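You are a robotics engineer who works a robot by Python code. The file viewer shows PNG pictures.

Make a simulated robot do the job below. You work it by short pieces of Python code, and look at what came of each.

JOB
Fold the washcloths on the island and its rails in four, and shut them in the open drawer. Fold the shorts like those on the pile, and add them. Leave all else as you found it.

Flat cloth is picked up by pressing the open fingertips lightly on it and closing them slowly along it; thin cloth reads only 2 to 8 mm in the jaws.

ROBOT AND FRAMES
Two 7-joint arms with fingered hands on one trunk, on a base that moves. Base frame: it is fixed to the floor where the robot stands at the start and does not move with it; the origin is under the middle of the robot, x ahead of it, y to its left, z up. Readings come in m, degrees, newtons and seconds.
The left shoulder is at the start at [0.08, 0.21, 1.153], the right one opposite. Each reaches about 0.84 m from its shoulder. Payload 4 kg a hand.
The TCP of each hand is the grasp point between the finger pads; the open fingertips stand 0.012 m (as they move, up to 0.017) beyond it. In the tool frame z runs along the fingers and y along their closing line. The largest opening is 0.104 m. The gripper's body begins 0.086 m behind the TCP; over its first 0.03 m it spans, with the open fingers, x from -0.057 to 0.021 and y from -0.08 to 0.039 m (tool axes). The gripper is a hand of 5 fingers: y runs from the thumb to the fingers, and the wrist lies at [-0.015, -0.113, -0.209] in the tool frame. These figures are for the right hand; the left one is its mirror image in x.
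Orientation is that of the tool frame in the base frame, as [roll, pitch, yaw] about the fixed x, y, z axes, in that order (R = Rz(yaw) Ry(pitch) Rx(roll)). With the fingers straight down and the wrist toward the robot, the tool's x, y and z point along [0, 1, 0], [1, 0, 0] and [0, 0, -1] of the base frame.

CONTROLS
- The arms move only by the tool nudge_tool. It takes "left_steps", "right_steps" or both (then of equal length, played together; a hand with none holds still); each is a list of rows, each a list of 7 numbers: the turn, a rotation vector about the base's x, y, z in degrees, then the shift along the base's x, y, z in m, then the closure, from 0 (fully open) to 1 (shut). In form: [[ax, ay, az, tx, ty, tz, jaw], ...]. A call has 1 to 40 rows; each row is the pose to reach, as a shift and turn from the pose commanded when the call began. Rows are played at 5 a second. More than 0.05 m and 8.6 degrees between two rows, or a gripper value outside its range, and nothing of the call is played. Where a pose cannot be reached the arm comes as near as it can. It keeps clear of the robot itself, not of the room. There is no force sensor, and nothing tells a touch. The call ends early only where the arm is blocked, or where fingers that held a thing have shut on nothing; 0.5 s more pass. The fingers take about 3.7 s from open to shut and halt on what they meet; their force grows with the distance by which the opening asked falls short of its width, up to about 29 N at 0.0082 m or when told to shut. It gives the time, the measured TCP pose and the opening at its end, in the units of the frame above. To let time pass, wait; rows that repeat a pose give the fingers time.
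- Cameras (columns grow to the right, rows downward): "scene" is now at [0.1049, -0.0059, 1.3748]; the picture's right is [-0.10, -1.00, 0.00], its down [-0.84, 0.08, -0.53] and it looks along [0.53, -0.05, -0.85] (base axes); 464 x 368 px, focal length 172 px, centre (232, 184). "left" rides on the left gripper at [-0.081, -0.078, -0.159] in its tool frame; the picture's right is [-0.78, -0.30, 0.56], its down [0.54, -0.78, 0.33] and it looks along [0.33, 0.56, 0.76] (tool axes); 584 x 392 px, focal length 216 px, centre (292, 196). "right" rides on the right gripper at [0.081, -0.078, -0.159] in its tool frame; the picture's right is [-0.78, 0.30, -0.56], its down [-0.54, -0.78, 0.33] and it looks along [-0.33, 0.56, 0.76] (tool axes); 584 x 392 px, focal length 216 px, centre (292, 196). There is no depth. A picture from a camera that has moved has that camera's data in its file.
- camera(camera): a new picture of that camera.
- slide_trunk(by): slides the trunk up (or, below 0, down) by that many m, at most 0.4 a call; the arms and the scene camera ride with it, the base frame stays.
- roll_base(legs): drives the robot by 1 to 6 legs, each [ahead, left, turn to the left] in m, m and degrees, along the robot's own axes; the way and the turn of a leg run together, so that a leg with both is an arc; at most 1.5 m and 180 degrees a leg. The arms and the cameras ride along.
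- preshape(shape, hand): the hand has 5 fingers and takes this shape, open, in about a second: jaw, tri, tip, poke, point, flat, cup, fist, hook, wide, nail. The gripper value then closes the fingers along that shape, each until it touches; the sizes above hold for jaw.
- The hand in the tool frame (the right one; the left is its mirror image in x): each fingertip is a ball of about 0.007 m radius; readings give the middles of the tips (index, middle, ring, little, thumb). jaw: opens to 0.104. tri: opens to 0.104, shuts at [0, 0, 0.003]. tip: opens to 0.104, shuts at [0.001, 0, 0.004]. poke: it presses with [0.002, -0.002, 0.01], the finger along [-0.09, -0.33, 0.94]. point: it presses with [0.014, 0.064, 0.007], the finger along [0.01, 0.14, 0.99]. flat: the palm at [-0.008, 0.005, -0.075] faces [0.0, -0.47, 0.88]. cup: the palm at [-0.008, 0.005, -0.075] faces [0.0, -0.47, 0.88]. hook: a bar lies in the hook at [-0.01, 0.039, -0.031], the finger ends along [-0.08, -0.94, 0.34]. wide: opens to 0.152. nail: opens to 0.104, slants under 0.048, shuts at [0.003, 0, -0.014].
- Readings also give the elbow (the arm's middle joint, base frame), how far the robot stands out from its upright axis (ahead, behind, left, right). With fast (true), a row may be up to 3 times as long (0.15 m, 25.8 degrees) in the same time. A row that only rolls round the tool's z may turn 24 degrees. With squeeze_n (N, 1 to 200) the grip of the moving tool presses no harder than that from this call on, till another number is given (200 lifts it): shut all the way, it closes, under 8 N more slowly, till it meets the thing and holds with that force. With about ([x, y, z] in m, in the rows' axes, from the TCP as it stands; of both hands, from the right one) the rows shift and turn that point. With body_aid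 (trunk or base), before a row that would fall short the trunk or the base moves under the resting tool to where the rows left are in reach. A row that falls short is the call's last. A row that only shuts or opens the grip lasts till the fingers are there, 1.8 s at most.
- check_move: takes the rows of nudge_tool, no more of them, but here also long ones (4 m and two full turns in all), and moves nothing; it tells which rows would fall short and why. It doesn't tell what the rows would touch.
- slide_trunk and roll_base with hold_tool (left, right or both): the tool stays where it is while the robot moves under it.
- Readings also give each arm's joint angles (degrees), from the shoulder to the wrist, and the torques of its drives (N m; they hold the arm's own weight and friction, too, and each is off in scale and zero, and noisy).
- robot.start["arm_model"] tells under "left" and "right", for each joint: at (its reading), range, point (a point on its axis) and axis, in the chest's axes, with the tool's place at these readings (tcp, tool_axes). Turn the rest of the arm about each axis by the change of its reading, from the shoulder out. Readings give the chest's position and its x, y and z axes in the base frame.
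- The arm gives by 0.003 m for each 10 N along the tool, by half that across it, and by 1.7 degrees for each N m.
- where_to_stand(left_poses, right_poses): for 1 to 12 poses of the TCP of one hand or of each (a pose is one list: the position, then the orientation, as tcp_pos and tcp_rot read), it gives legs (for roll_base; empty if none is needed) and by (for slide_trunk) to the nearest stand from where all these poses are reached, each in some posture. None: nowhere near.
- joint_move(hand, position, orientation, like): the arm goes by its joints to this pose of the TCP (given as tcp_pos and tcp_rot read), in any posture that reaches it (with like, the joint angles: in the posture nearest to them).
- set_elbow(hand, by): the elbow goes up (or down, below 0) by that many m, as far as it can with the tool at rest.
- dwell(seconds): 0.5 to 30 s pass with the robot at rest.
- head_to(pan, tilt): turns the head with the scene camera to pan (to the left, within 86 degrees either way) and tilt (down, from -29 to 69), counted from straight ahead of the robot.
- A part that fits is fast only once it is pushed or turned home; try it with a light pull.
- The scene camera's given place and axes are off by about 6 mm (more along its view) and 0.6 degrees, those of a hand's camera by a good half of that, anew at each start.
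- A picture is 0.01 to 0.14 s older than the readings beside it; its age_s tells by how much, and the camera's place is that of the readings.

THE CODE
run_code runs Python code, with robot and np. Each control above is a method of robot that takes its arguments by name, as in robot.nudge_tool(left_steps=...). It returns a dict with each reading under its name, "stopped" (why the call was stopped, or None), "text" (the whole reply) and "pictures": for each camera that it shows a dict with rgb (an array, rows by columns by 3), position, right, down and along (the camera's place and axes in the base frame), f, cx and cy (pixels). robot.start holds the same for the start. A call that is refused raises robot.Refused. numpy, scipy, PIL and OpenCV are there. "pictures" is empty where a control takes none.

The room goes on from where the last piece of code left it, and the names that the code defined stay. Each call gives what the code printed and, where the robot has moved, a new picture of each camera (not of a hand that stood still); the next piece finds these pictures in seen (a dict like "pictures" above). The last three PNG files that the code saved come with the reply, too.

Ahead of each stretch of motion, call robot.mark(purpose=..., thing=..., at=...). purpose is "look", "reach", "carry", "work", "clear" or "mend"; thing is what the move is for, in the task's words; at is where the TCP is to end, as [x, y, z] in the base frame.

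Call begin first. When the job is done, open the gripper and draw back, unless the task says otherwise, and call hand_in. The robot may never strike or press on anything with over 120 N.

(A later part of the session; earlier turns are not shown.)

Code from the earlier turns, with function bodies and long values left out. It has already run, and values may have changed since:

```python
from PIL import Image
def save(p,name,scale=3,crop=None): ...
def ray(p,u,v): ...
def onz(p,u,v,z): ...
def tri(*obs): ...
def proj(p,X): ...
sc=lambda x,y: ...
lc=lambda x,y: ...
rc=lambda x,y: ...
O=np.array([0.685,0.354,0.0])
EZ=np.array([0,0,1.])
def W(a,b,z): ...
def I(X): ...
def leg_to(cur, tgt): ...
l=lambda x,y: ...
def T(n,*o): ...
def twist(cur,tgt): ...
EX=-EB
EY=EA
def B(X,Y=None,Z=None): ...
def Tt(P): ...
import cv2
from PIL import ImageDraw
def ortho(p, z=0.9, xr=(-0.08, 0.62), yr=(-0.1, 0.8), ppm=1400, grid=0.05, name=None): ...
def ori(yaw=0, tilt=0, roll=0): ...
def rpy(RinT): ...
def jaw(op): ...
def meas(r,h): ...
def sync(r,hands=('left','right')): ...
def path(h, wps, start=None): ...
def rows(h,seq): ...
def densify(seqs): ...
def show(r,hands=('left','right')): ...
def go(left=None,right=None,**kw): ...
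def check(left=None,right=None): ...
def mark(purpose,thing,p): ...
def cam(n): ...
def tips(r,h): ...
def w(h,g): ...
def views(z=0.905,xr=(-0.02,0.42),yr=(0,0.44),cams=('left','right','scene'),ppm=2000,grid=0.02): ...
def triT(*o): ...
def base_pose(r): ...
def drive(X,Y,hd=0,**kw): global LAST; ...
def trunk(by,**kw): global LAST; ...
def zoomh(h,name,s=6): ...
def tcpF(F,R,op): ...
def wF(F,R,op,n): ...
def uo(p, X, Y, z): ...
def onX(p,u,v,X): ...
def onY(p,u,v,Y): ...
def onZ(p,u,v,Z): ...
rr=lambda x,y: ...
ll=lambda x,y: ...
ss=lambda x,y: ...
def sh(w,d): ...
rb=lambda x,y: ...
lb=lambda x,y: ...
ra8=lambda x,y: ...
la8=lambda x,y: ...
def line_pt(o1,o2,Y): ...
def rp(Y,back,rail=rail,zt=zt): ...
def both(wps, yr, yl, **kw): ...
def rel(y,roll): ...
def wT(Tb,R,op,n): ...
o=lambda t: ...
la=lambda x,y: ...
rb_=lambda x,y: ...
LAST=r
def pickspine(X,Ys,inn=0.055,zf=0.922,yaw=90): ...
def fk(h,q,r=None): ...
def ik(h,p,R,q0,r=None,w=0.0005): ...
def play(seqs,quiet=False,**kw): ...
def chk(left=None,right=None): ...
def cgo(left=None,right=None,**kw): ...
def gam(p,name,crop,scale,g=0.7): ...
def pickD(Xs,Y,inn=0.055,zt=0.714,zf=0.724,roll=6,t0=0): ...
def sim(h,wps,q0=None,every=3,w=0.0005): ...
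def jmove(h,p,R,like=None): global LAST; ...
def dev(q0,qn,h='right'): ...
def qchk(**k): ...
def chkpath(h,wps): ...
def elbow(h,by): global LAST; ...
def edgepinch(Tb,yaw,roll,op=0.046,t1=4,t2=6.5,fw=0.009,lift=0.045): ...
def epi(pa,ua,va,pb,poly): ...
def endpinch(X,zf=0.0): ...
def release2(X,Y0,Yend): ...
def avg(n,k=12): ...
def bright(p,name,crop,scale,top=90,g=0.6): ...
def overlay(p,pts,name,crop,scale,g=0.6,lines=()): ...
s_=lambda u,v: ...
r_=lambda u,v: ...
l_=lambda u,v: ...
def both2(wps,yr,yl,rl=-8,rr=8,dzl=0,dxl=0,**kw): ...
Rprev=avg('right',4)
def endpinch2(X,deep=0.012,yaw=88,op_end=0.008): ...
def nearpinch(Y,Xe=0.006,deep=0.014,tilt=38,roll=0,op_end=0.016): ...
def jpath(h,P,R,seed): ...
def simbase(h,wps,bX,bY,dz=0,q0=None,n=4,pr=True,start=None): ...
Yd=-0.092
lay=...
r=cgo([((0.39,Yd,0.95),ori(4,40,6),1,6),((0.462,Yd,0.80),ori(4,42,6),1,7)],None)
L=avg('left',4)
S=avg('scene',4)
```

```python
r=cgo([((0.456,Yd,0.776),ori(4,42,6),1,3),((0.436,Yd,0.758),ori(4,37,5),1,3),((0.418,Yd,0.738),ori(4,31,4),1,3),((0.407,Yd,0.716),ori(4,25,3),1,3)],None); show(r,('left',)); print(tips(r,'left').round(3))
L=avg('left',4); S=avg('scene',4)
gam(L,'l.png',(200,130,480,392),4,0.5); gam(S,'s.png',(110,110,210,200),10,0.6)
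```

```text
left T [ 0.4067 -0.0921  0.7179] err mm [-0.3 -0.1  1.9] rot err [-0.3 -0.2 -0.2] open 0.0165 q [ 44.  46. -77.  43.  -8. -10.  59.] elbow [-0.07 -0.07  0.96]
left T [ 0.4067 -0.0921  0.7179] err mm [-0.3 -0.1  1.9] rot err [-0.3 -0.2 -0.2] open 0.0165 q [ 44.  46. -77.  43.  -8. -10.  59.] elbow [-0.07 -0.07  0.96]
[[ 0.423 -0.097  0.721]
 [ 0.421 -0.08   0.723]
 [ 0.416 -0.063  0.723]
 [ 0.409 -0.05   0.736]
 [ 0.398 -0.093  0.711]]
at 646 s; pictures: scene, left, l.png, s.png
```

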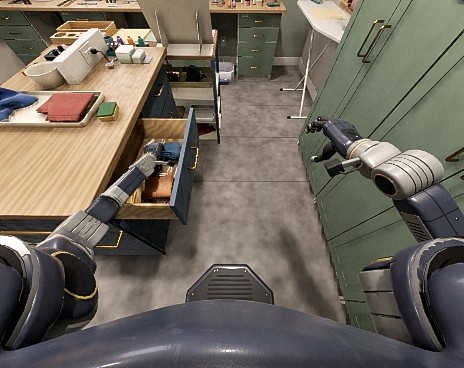

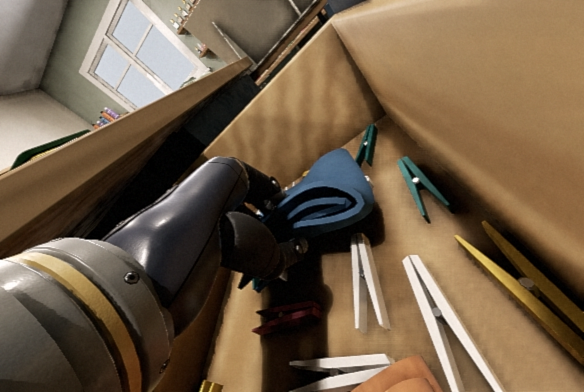

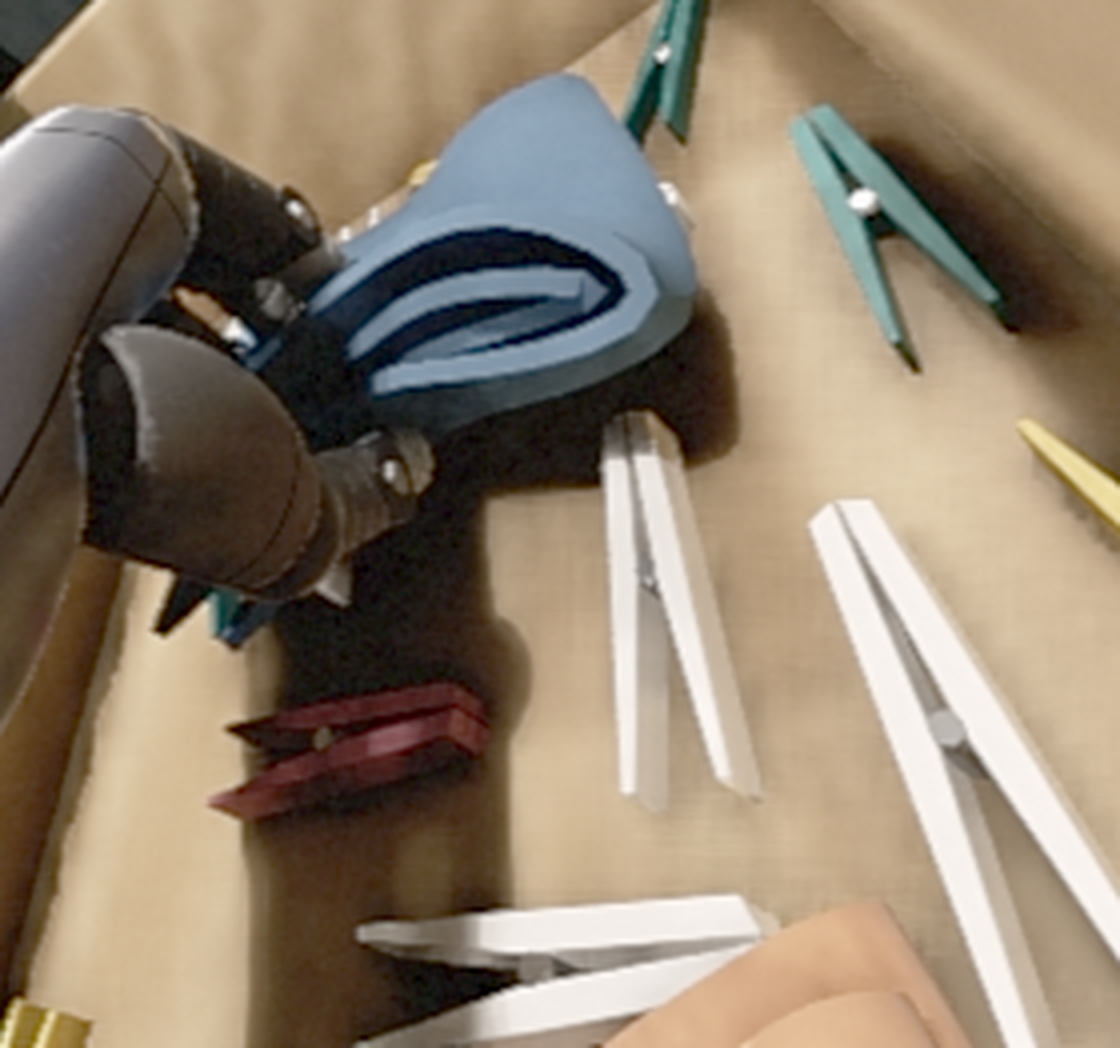

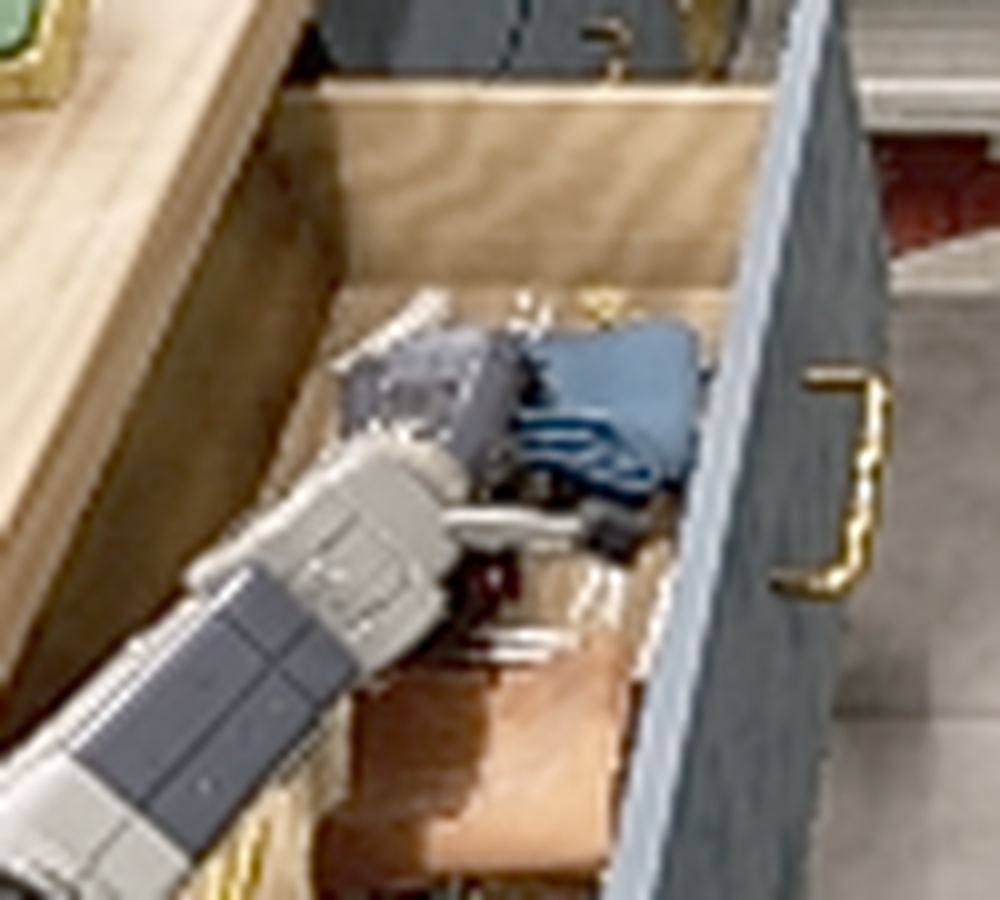

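```python
Rq=ori(4,25,3)
wl=[wT((0.39,-0.093,0.705),Rq,0.036,4),wT((0.372,-0.094,0.704),Rq,0.052,3),wT((0.352,-0.095,0.709),Rq,0.058,2),wT((0.345,-0.095,0.75),Rq,0.058,3),((0.36,-0.095,0.86),ori(2,22,2),jaw(0.05),5),((0.27,-0.10,0.99),ori(0,25,0),jaw(0.04),6)]
mark('clear','folded blue washcloth',wl[-1][0])
r=cgo(wl[:5],None); show(r,('left',))
L=avg('left',4); S=avg('scene',4)
gam(L,'l.png',(220,170,500,392),4,0.55); ortho(L,0.70,(0.28,0.60),(-0.23,0.07),3000,0.02,'a.png');
```

```text
left T [ 0.3597 -0.0954  0.8605] err mm [-0.3 -0.4  0.5] rot err [-0.  -0.3  0. ] open 0.051 q [ 63.  68. -98.  79.  24. -29.  52.] elbow [-0.1   0.02  1.06]
left T [ 0.3597 -0.0954  0.8605] err mm [-0.3 -0.4  0.5] rot err [-0.  -0.3  0. ] open 0.051 q [ 63.  68. -98.  79.  24. -29.  52.] elbow [-0.1   0.02  1.06]
at 650 s; pictures: scene, left, l.png, a.png
```

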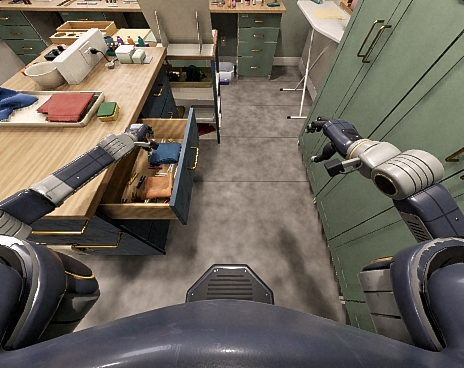

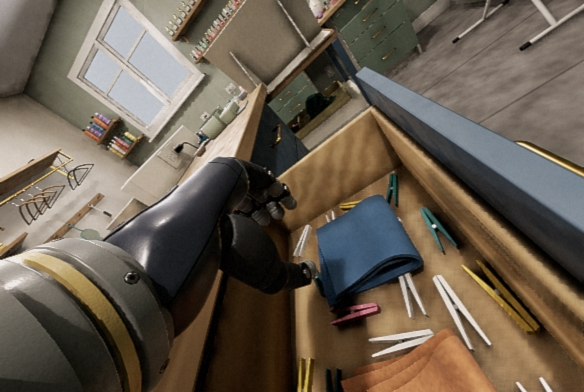

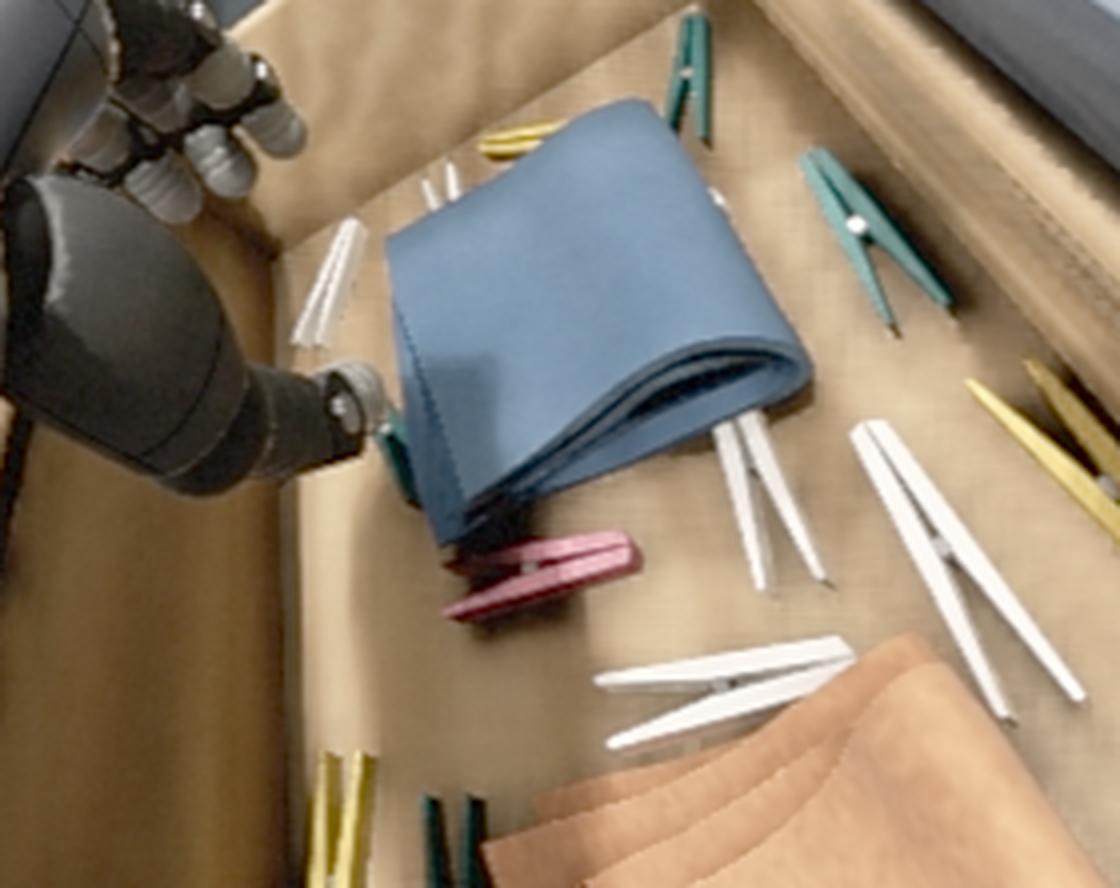

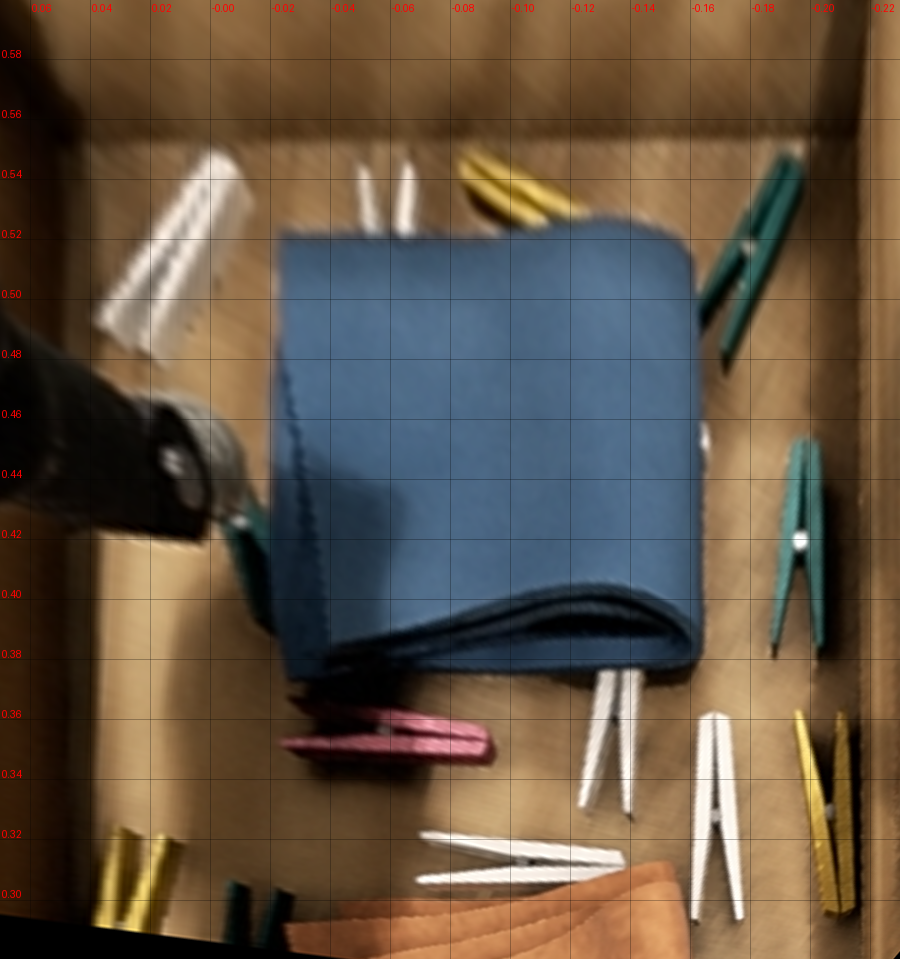

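```python
bp=base_pose(LAST); bx,by=bp[0],bp[1]
wl=[((0.32,-0.12,0.97),ori(0,26,0),jaw(0.045),4),((bx+0.47,by+0.13,1.02),ori(0,33,-12),jaw(0.036),7)]
wr=[((bx+0.47,by-0.2,1.025),ori(4,31,8),jaw(0.055),4),((bx+0.47,by-0.13,1.02),ori(0,33,12),jaw(0.036),7)]
mark('reach','purple washcloth',(-0.07,0.647,1.02))
r=cgo(wl,wr); show(r)
r=drive(-0.54,0.517,0); show(r)
```

```text
left T [ 0.1844 -0.3128  1.0207] err mm [-0.5 -0.5  0.7] rot err [-0.2 -0.1 -0.1] open 0.036 q [ 65.  61. -95. 135.   6. -66.  72.] elbow [-0.12  0.01  1.03]
right T [ 0.185  -0.5719  1.0198] err mm [ 0.1  0.4 -0.2] rot err [ 0.1 -0.1  0.1] open 0.0345 q [ 66.  42. -87. 135.   6. -68.  51.] elbow [-0.14 -0.84  0.95]
left T [ 0.1844 -0.3128  1.0207] err mm [-0.5 -0.5  0.7] rot err [-0.2 -0.1 -0.1] open 0.036 q [ 65.  61. -95. 135.   6. -66.  72.] elbow [-0.12  0.01  1.03]
right T [ 0.185  -0.5719  1.0198] err mm [ 0.1  0.4 -0.2] rot err [ 0.1 -0.1  0.1] open 0.0345 q [ 66.  42. -87. 135.   6. -68.  51.] elbow [-0.14 -0.84  0.95]
base [-0.541  0.498 -0.5  ] None
left T [-0.0645  0.6225  1.0206] err mm [0. 0. 0.] rot err [0. 0. 0.] open 0.036 q [ 65.  61. -94. 135.   6. -66.  72.] elbow [-0.36  0.95  1.03]
right T [-0.0672  0.3632  1.0201] err mm [0. 0. 0.] rot err [0. 0. 0.] open 0.0362 q [ 66.  42. -87. 135.   6. -68.  51.] elbow [-0.4   0.1   0.95]
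at 658 s; pictures: scene, right, left
```

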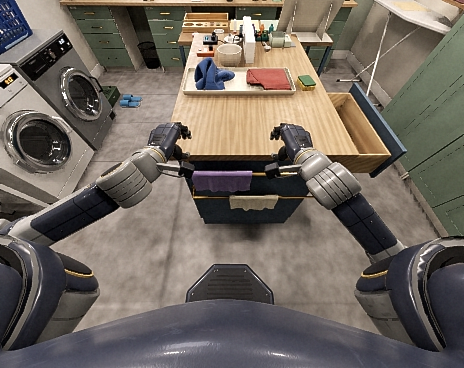

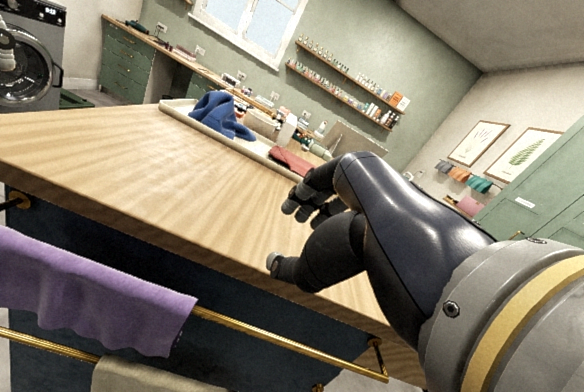

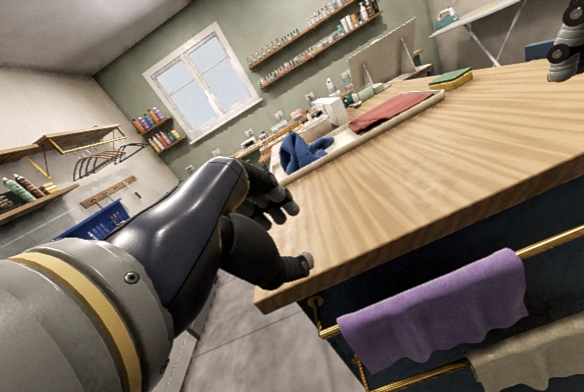

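```python
def orthoX(p,X,yr,zr,ppm=3000,grid=0.02,name='a.png',g=0.6):
    H=int((zr[1]-zr[0])*ppm);Wd=int((yr[1]-yr[0])*ppm)
    Z=zr[1]-(np.arange(H)+.5)/ppm;Y=yr[1]-(np.arange(Wd)+.5)/ppm
    ZZ,YY=np.meshgrid(Z,Y,indexing='ij')
    P=O+X*EX+YY[...,None]*EY+ZZ[...,None]*EZ-np.array(p['position'])
    d=P@np.array(p['along'])
    u=p['cx']+p['f']*(P@np.array(p['right']))/d-0.5; v=p['cy']+p['f']*(P@np.array(p['down']))/d-0.5
    u[d<0.02]=-99
    src=(255*(np.asarray(p['rgb']).astype(float)/255)**g).astype('uint8')
    im=Image.fromarray(cv2.remap(src,u.astype('float32'),v.astype('float32'),cv2.INTER_CUBIC)); dr=ImageDraw.Draw(im,'RGBA')
    for z in np.arange(np.ceil(zr[0]/grid)*grid,zr[1],grid):
        yy=(zr[1]-z)*ppm; dr.line([(0,yy),(Wd,yy)],fill=(0,0,0,70)); dr.text((2,yy-12),'%.2f'%z,fill=(255,0,0,255))
    for y in np.arange(np.ceil(yr[0]/grid)*grid,yr[1],grid):
        xx=(yr[1]-y)*ppm; dr.line([(xx,0),(xx,H)],fill=(0,0,0,70)); dr.text((xx+2,2),'%.2f'%y,fill=(255,0,0,255))
    im.save(name)
L=avg('left',6); Rr=avg('right',6); S=avg('scene',6); Lp0,Rp0,Sp0=L,Rr,S
for p,n in ((L,'a.png'),(Rr,'b.png'),(S,'c.png')): orthoX(p,-0.018,(0.34,0.72),(0.64,0.91),2800,0.02,n)
print([Tt(p['position']).round(3) for p in (L,Rr,S)])
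```

```text
[array([-0.224,  0.578,  1.121]), array([-0.227,  0.411,  1.121]), array([-0.433,  0.497,  1.398])]
at 658 s; pictures: a.png, b.png, c.png
```

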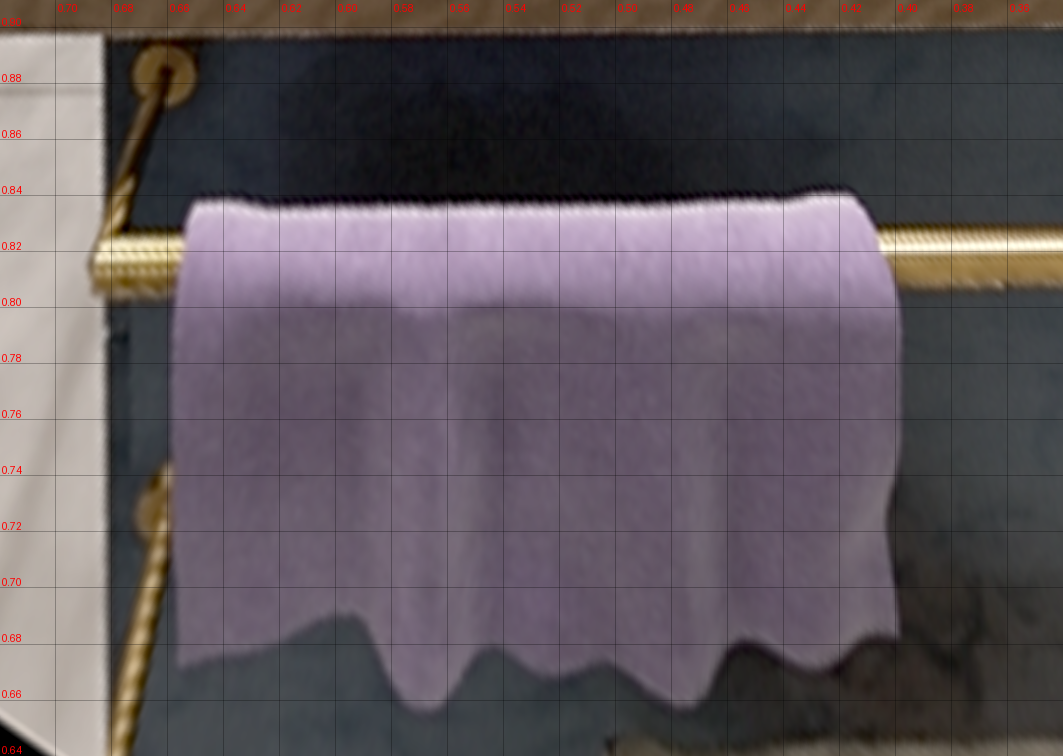

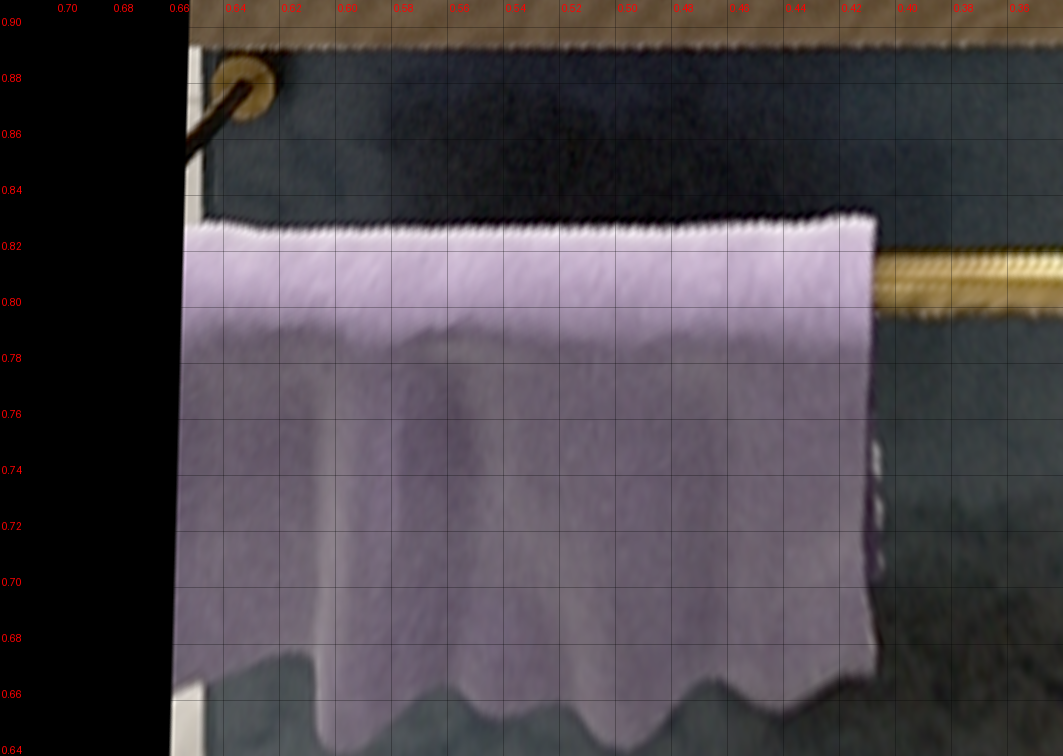

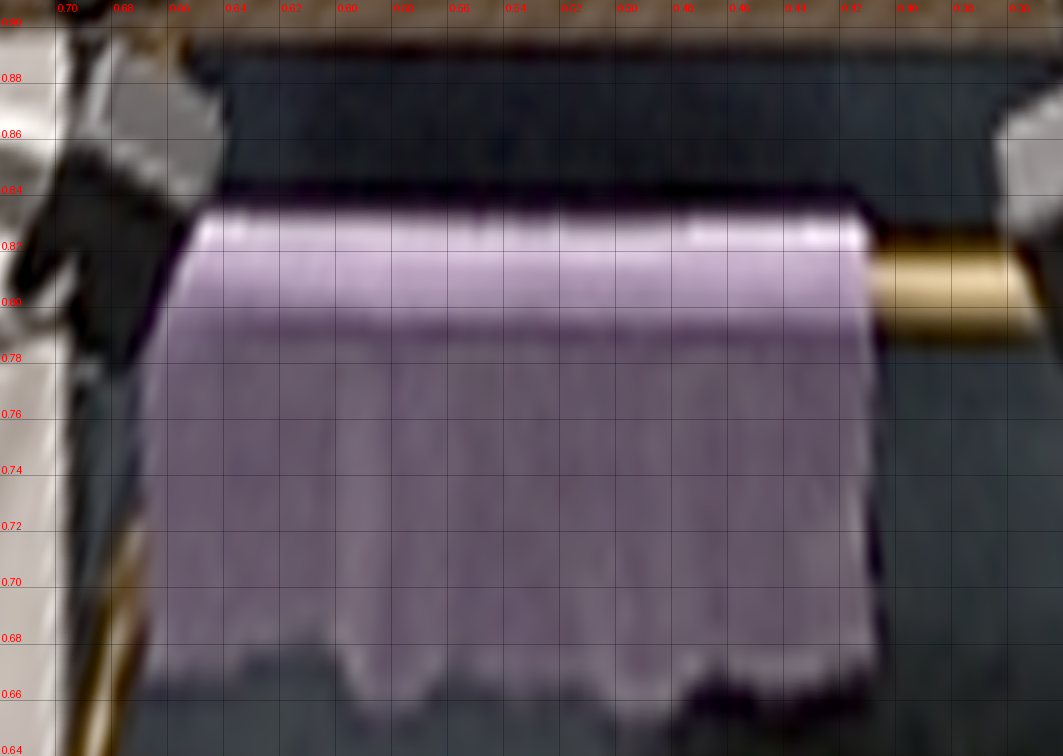

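```python
YL,YR=0.626,0.432
RL,RR=ori(0,38,-11),ori(0,38,11)
zt38=np.array([np.sin(np.radians(38)),-np.cos(np.radians(38))]); rail=np.array([-0.017,0.811])
def rp2(Y,back,side=0.0,rail=rail,t=38):
    s,c=np.sin(np.radians(t)),np.cos(np.radians(t)); return (rail[0]-back*s+side*c,Y,rail[1]+back*c+side*s)
wl=[((-0.075,YL,0.93),RL,jaw(0.04),5),(rp2(YL,0.045),RL,jaw(0.04),5)]
wr=[((-0.075,0.41,0.93),RR,jaw(0.04),5),(rp2(YR,0.045),RR,jaw(0.04),5)]
mark('reach','purple washcloth',rp2(YL,0.006))
r=cgo(wl,wr); show(r)
L=avg('left',5); Rr=avg('right',5)
gam(L,'l.png',(180,120,520,392),3.3,0.55); gam(Rr,'r.png',(60,120,400,392),3.3,0.6)
```

```text
left T [-0.045   0.6262  0.8462] err mm [-0.3  0.2 -0.3] rot err [-0.2  0.  -0.1] open 0.039 q [  86.   40. -129.  110.  -46.  -39.   92.] elbow [-0.46  0.91  0.95]
right T [-0.0448  0.4325  0.8461] err mm [-0.1  0.5 -0.4] rot err [-0.3  0.1 -0. ] open 0.0393 q [  83.   23. -127.  107.  -46.  -41.   77.] elbow [-0.46  0.16  0.9 ]
left T [-0.045   0.6262  0.8462] err mm [-0.3  0.2 -0.3] rot err [-0.2  0.  -0.1] open 0.039 q [  86.   40. -129.  110.  -46.  -39.   92.] elbow [-0.46  0.91  0.95]
right T [-0.0448  0.4325  0.8461] err mm [-0.1  0.5 -0.4] rot err [-0.3  0.1 -0. ] open 0.0393 q [  83.   23. -127.  107.  -46.  -41.   77.] elbow [-0.46  0.16  0.9 ]
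at 661 s; pictures: scene, right, left, l.png, r.png
```

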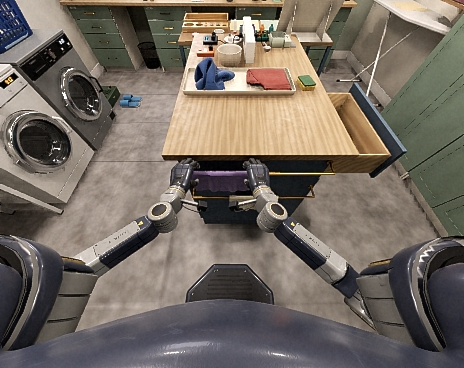

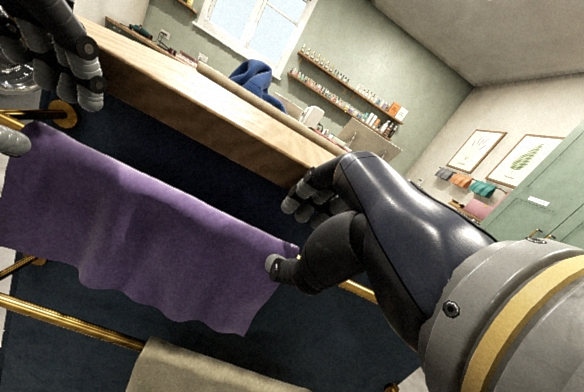

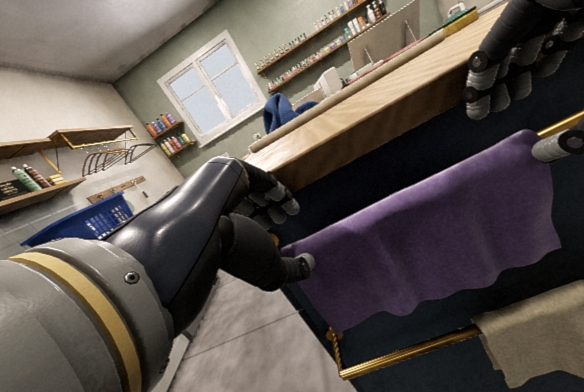

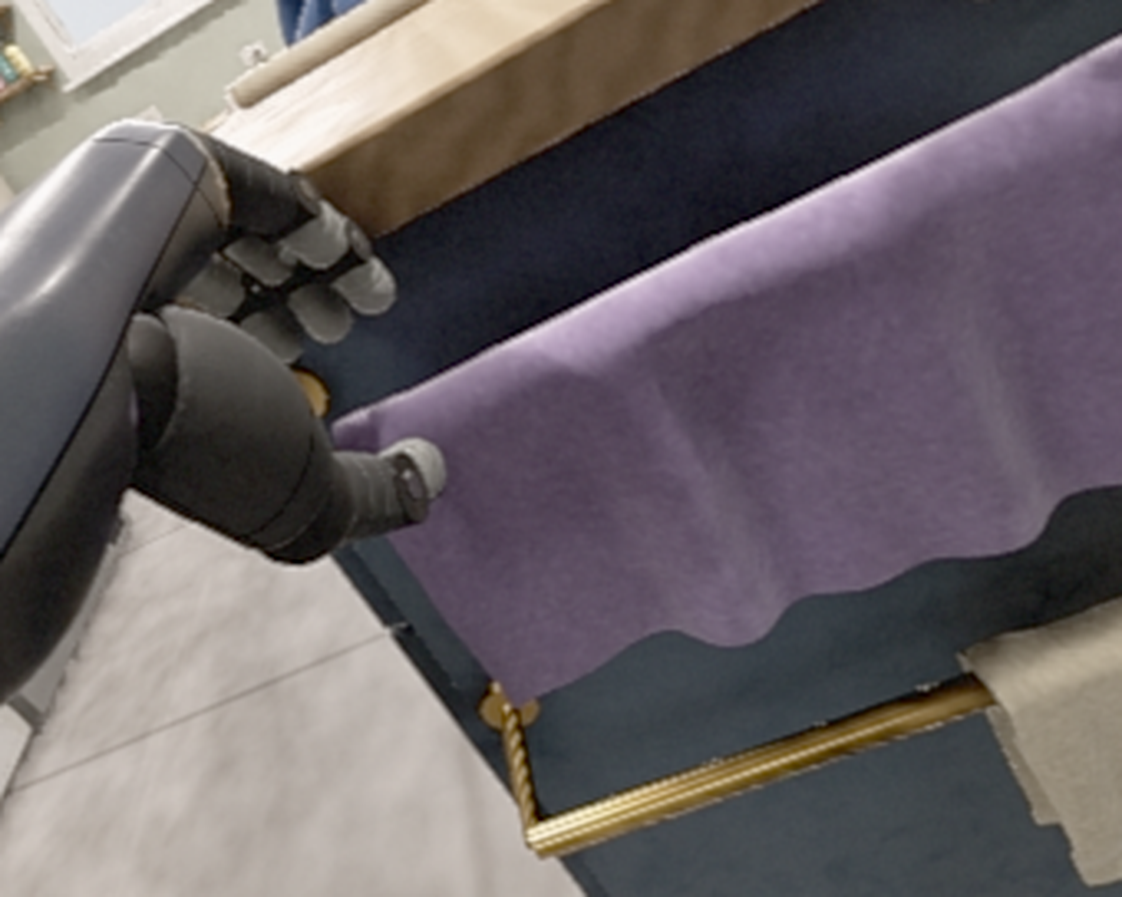

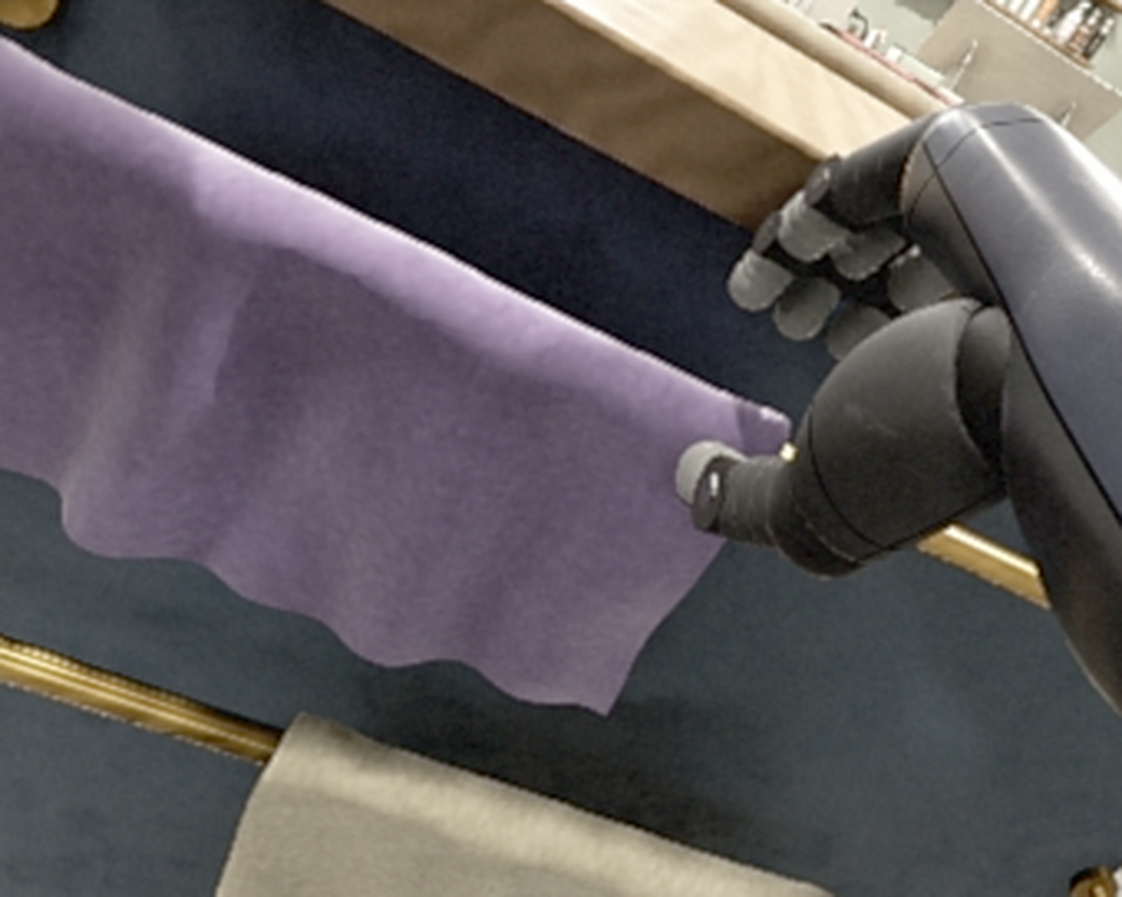

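```python
orthoX(L,-0.018,(0.34,0.72),(0.64,0.91),2800,0.02,'a.png'); orthoX(Rr,-0.018,(0.34,0.72),(0.64,0.91),2800,0.02,'b.png')
print([Tt(p['position']).round(3) for p in (L,Rr)])
ortho(Rprev,0.81,(-0.1,0.05),(0.2,0.7),1500,0.02,None); gam(Rprev,'c.png',(40,30,150,170),7,0.5)
```

```text
[array([-0.212,  0.577,  0.932]), array([-0.212,  0.483,  0.932])]
at 661 s; pictures: a.png, b.png, c.png
```

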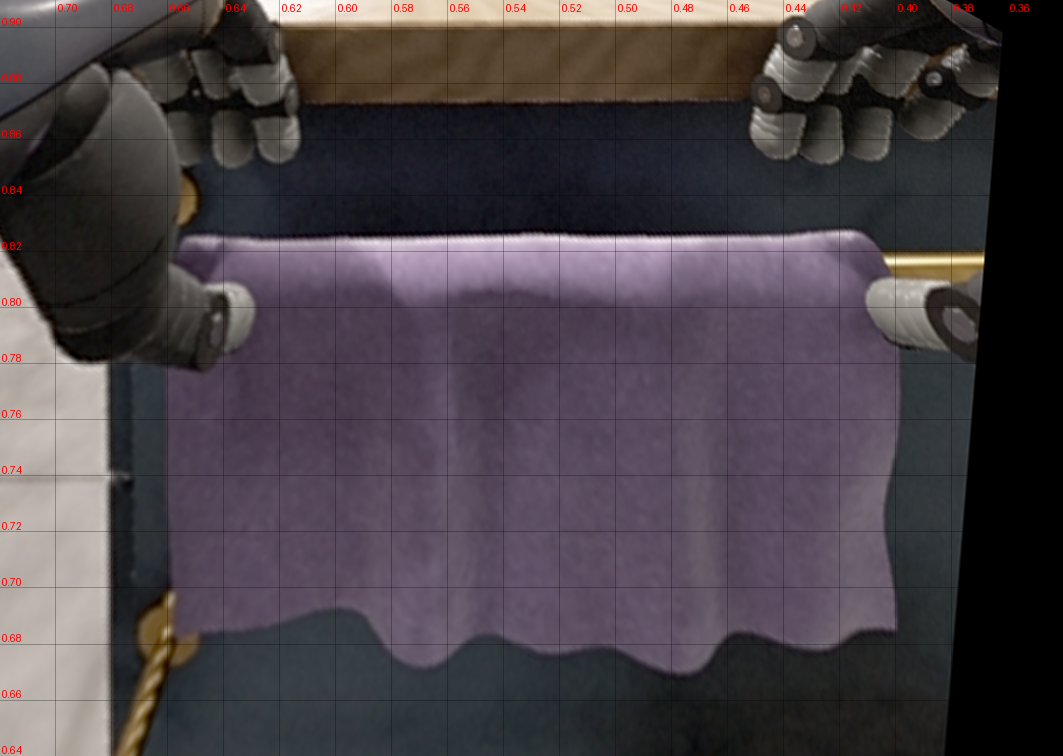

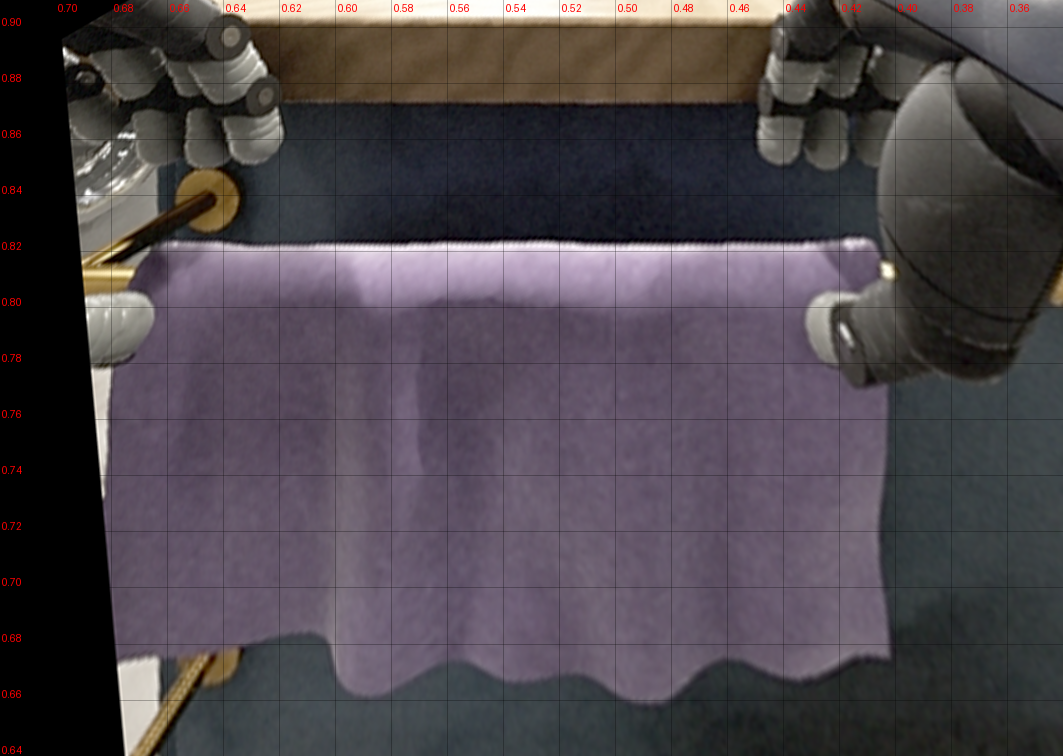

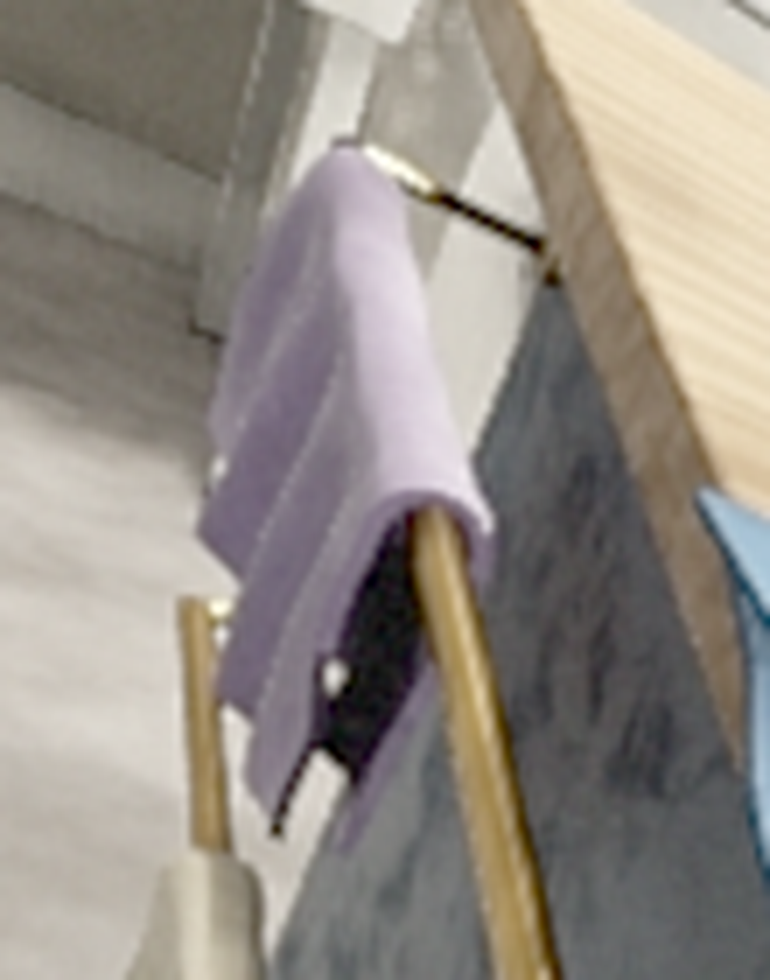

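```python
def w2(back,j,n,side=0.0): return [(rp2(YL,back,side),RL,j,n)],[(rp2(YR,back,side),RR,j,n)]
seq=[w2(0.007,jaw(0.038),4),w2(0.007,jaw(0.022),3),w2(0.007,1,3),w2(0.016,1,4),w2(0.032,1,4),w2(0.032,1,1)]
r=cgo(sum([s[0] for s in seq],[]),sum([s[1] for s in seq],[]),squeeze_n=8); show(r)
L=avg('left',3); Rr=avg('right',3)
gam(L,'l.png',(180,120,520,392),3.3,0.55); gam(Rr,'r.png',(60,120,400,392),3.3,0.6)
```

```text
left T [-0.0372  0.6261  0.8365] err mm [-0.5  0.1  0.3] rot err [-0.1  0.   0. ] open 0.014 q [  84.   39. -128.  107.  -47.  -37.   93.] elbow [-0.45  0.91  0.95]
right T [-0.0372  0.4324  0.8361] err mm [-0.5  0.4 -0.1] rot err [-0.3  0.1 -0. ] open 0.0115 q [  82.   22. -125.  104.  -47.  -39.   78.] elbow [-0.46  0.16  0.9 ]
left T [-0.0372  0.6261  0.8365] err mm [-0.5  0.1  0.3] rot err [-0.1  0.   0. ] open 0.014 q [  84.   39. -128.  107.  -47.  -37.   93.] elbow [-0.45  0.91  0.95]
right T [-0.0372  0.4324  0.8361] err mm [-0.5  0.4 -0.1] rot err [-0.3  0.1 -0. ] open 0.0115 q [  82.   22. -125.  104.  -47.  -39.   78.] elbow [-0.46  0.16  0.9 ]
at 668 s; pictures: scene, right, left, l.png, r.png
```

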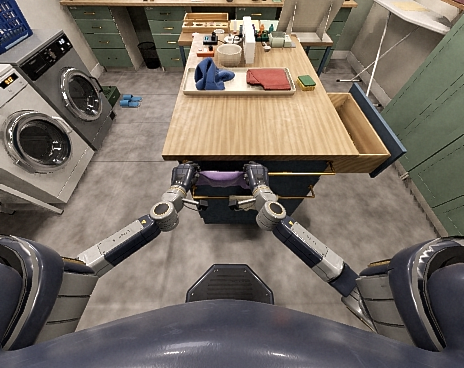

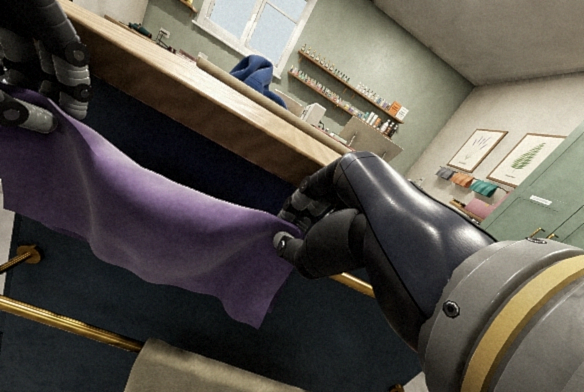

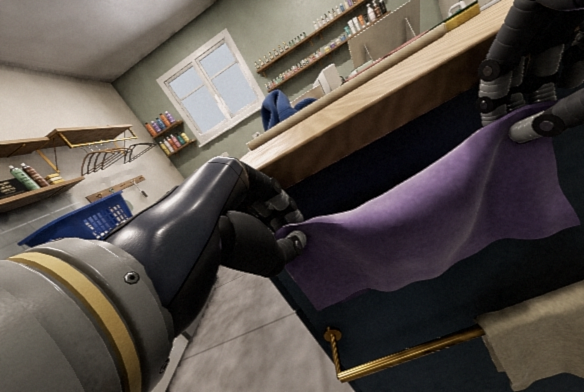

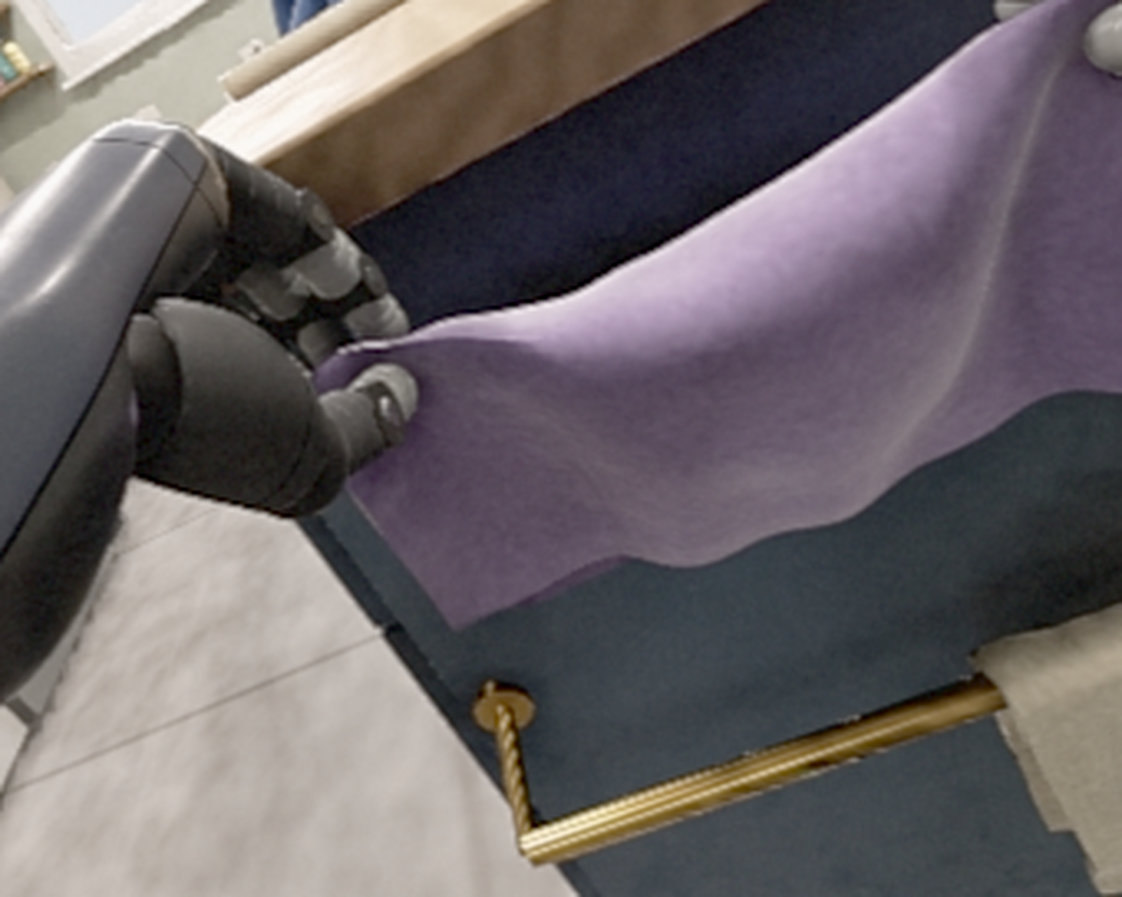

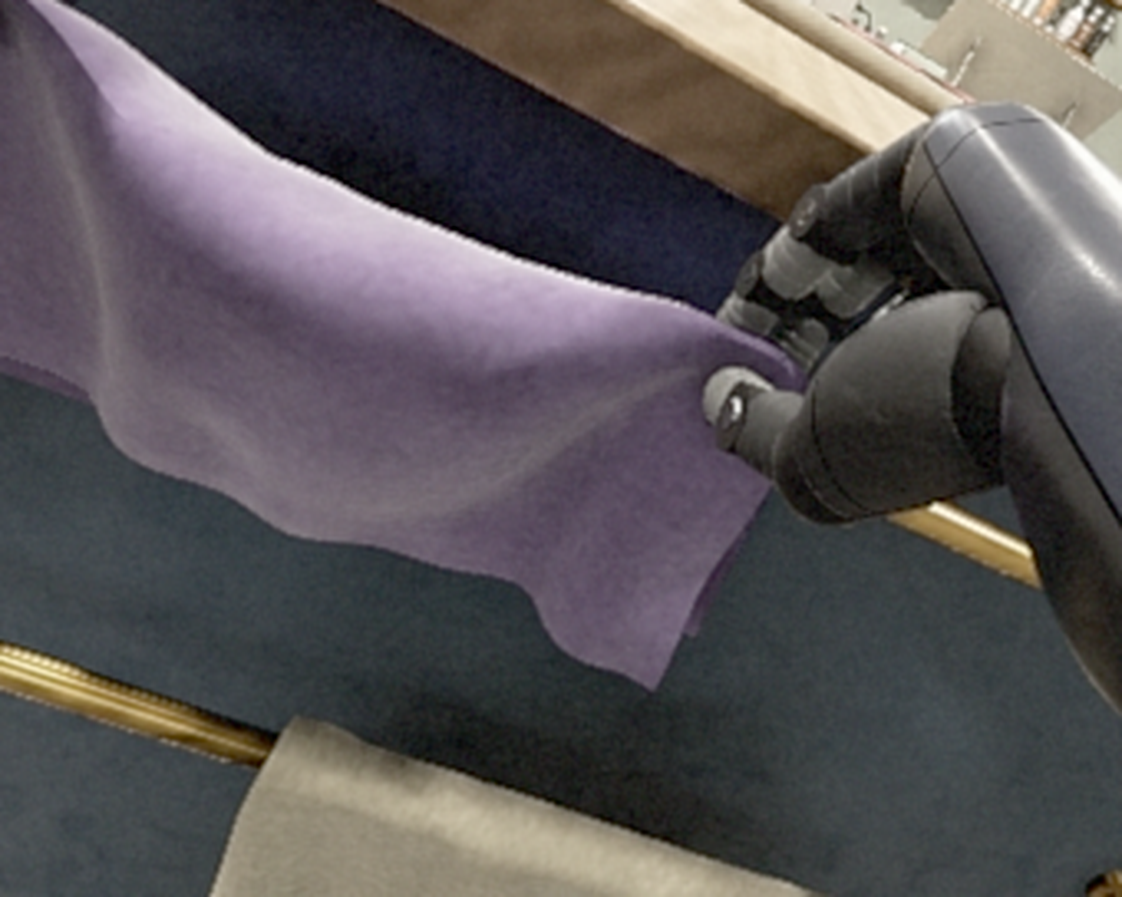

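```python
mark('carry','purple washcloth',(-0.045,0.21,0.99))
wl=[((-0.055,0.628,0.90),ori(0,36,-11),1,5),((-0.07,0.629,0.96),ori(0,32,-11),1,4),((-0.09,0.629,0.99),ori(0,30,-11),1,3)]
wr=[((-0.055,0.431,0.90),ori(0,36,11),1,5),((-0.07,0.430,0.96),ori(0,32,11),1,4),((-0.09,0.430,0.99),ori(0,30,11),1,3)]
r=cgo(wl,wr,squeeze_n=11); show(r)
r=drive(-0.495,0.08,0); show(r)
L=avg('left',4); Rr=avg('right',4); S=avg('scene',4)
for p,n in ((L,'a.png'),(Rr,'b.png'),(S,'c.png')): orthoX(p,-0.04,(-0.06,0.30),(0.80,1.04),2800,0.02,n)
```

```text
left T [-0.0903  0.6296  0.9899] err mm [-0.3  0.6 -0.1] rot err [ 0.1 -0.1  0.1] open 0.0065 q [  70.   58. -103.  138.    0.  -68.   72.] elbow [-0.39  0.95  1.02]
right T [-0.0903  0.4303  0.9893] err mm [-0.3  0.3 -0.7] rot err [ 0.1 -0.2 -0.1] open 0.0092 q [ 48.  19. -83. 133. -15. -76.  42.] elbow [-0.41  0.2   0.89]
left T [-0.0903  0.6296  0.9899] err mm [-0.3  0.6 -0.1] rot err [ 0.1 -0.1  0.1] open 0.0065 q [  70.   58. -103.  138.    0.  -68.   72.] elbow [-0.39  0.95  1.02]
right T [-0.0903  0.4303  0.9893] err mm [-0.3  0.3 -0.7] rot err [ 0.1 -0.2 -0.1] open 0.0092 q [ 48.  19. -83. 133. -15. -76.  42.] elbow [-0.41  0.2   0.89]
base [-0.491  0.081  0.   ] None
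left T [-0.0449  0.2151  0.9898] err mm [0. 0. 0.] rot err [0. 0. 0.] open 0.0065 q [  70.   58. -103.  138.    0.  -68.   72.] elbow [-0.35  0.54  1.02]
right T [-0.0422  0.0161  0.9893] err mm [0. 0. 0.] rot err [0. 0. 0.] open 0.0092 q [ 47.  19. -83. 133. -15. -76.  42.] elbow [-0.36 -0.21  0.89]
at 675 s; pictures: scene, right, left, a.png, b.png, c.png
```

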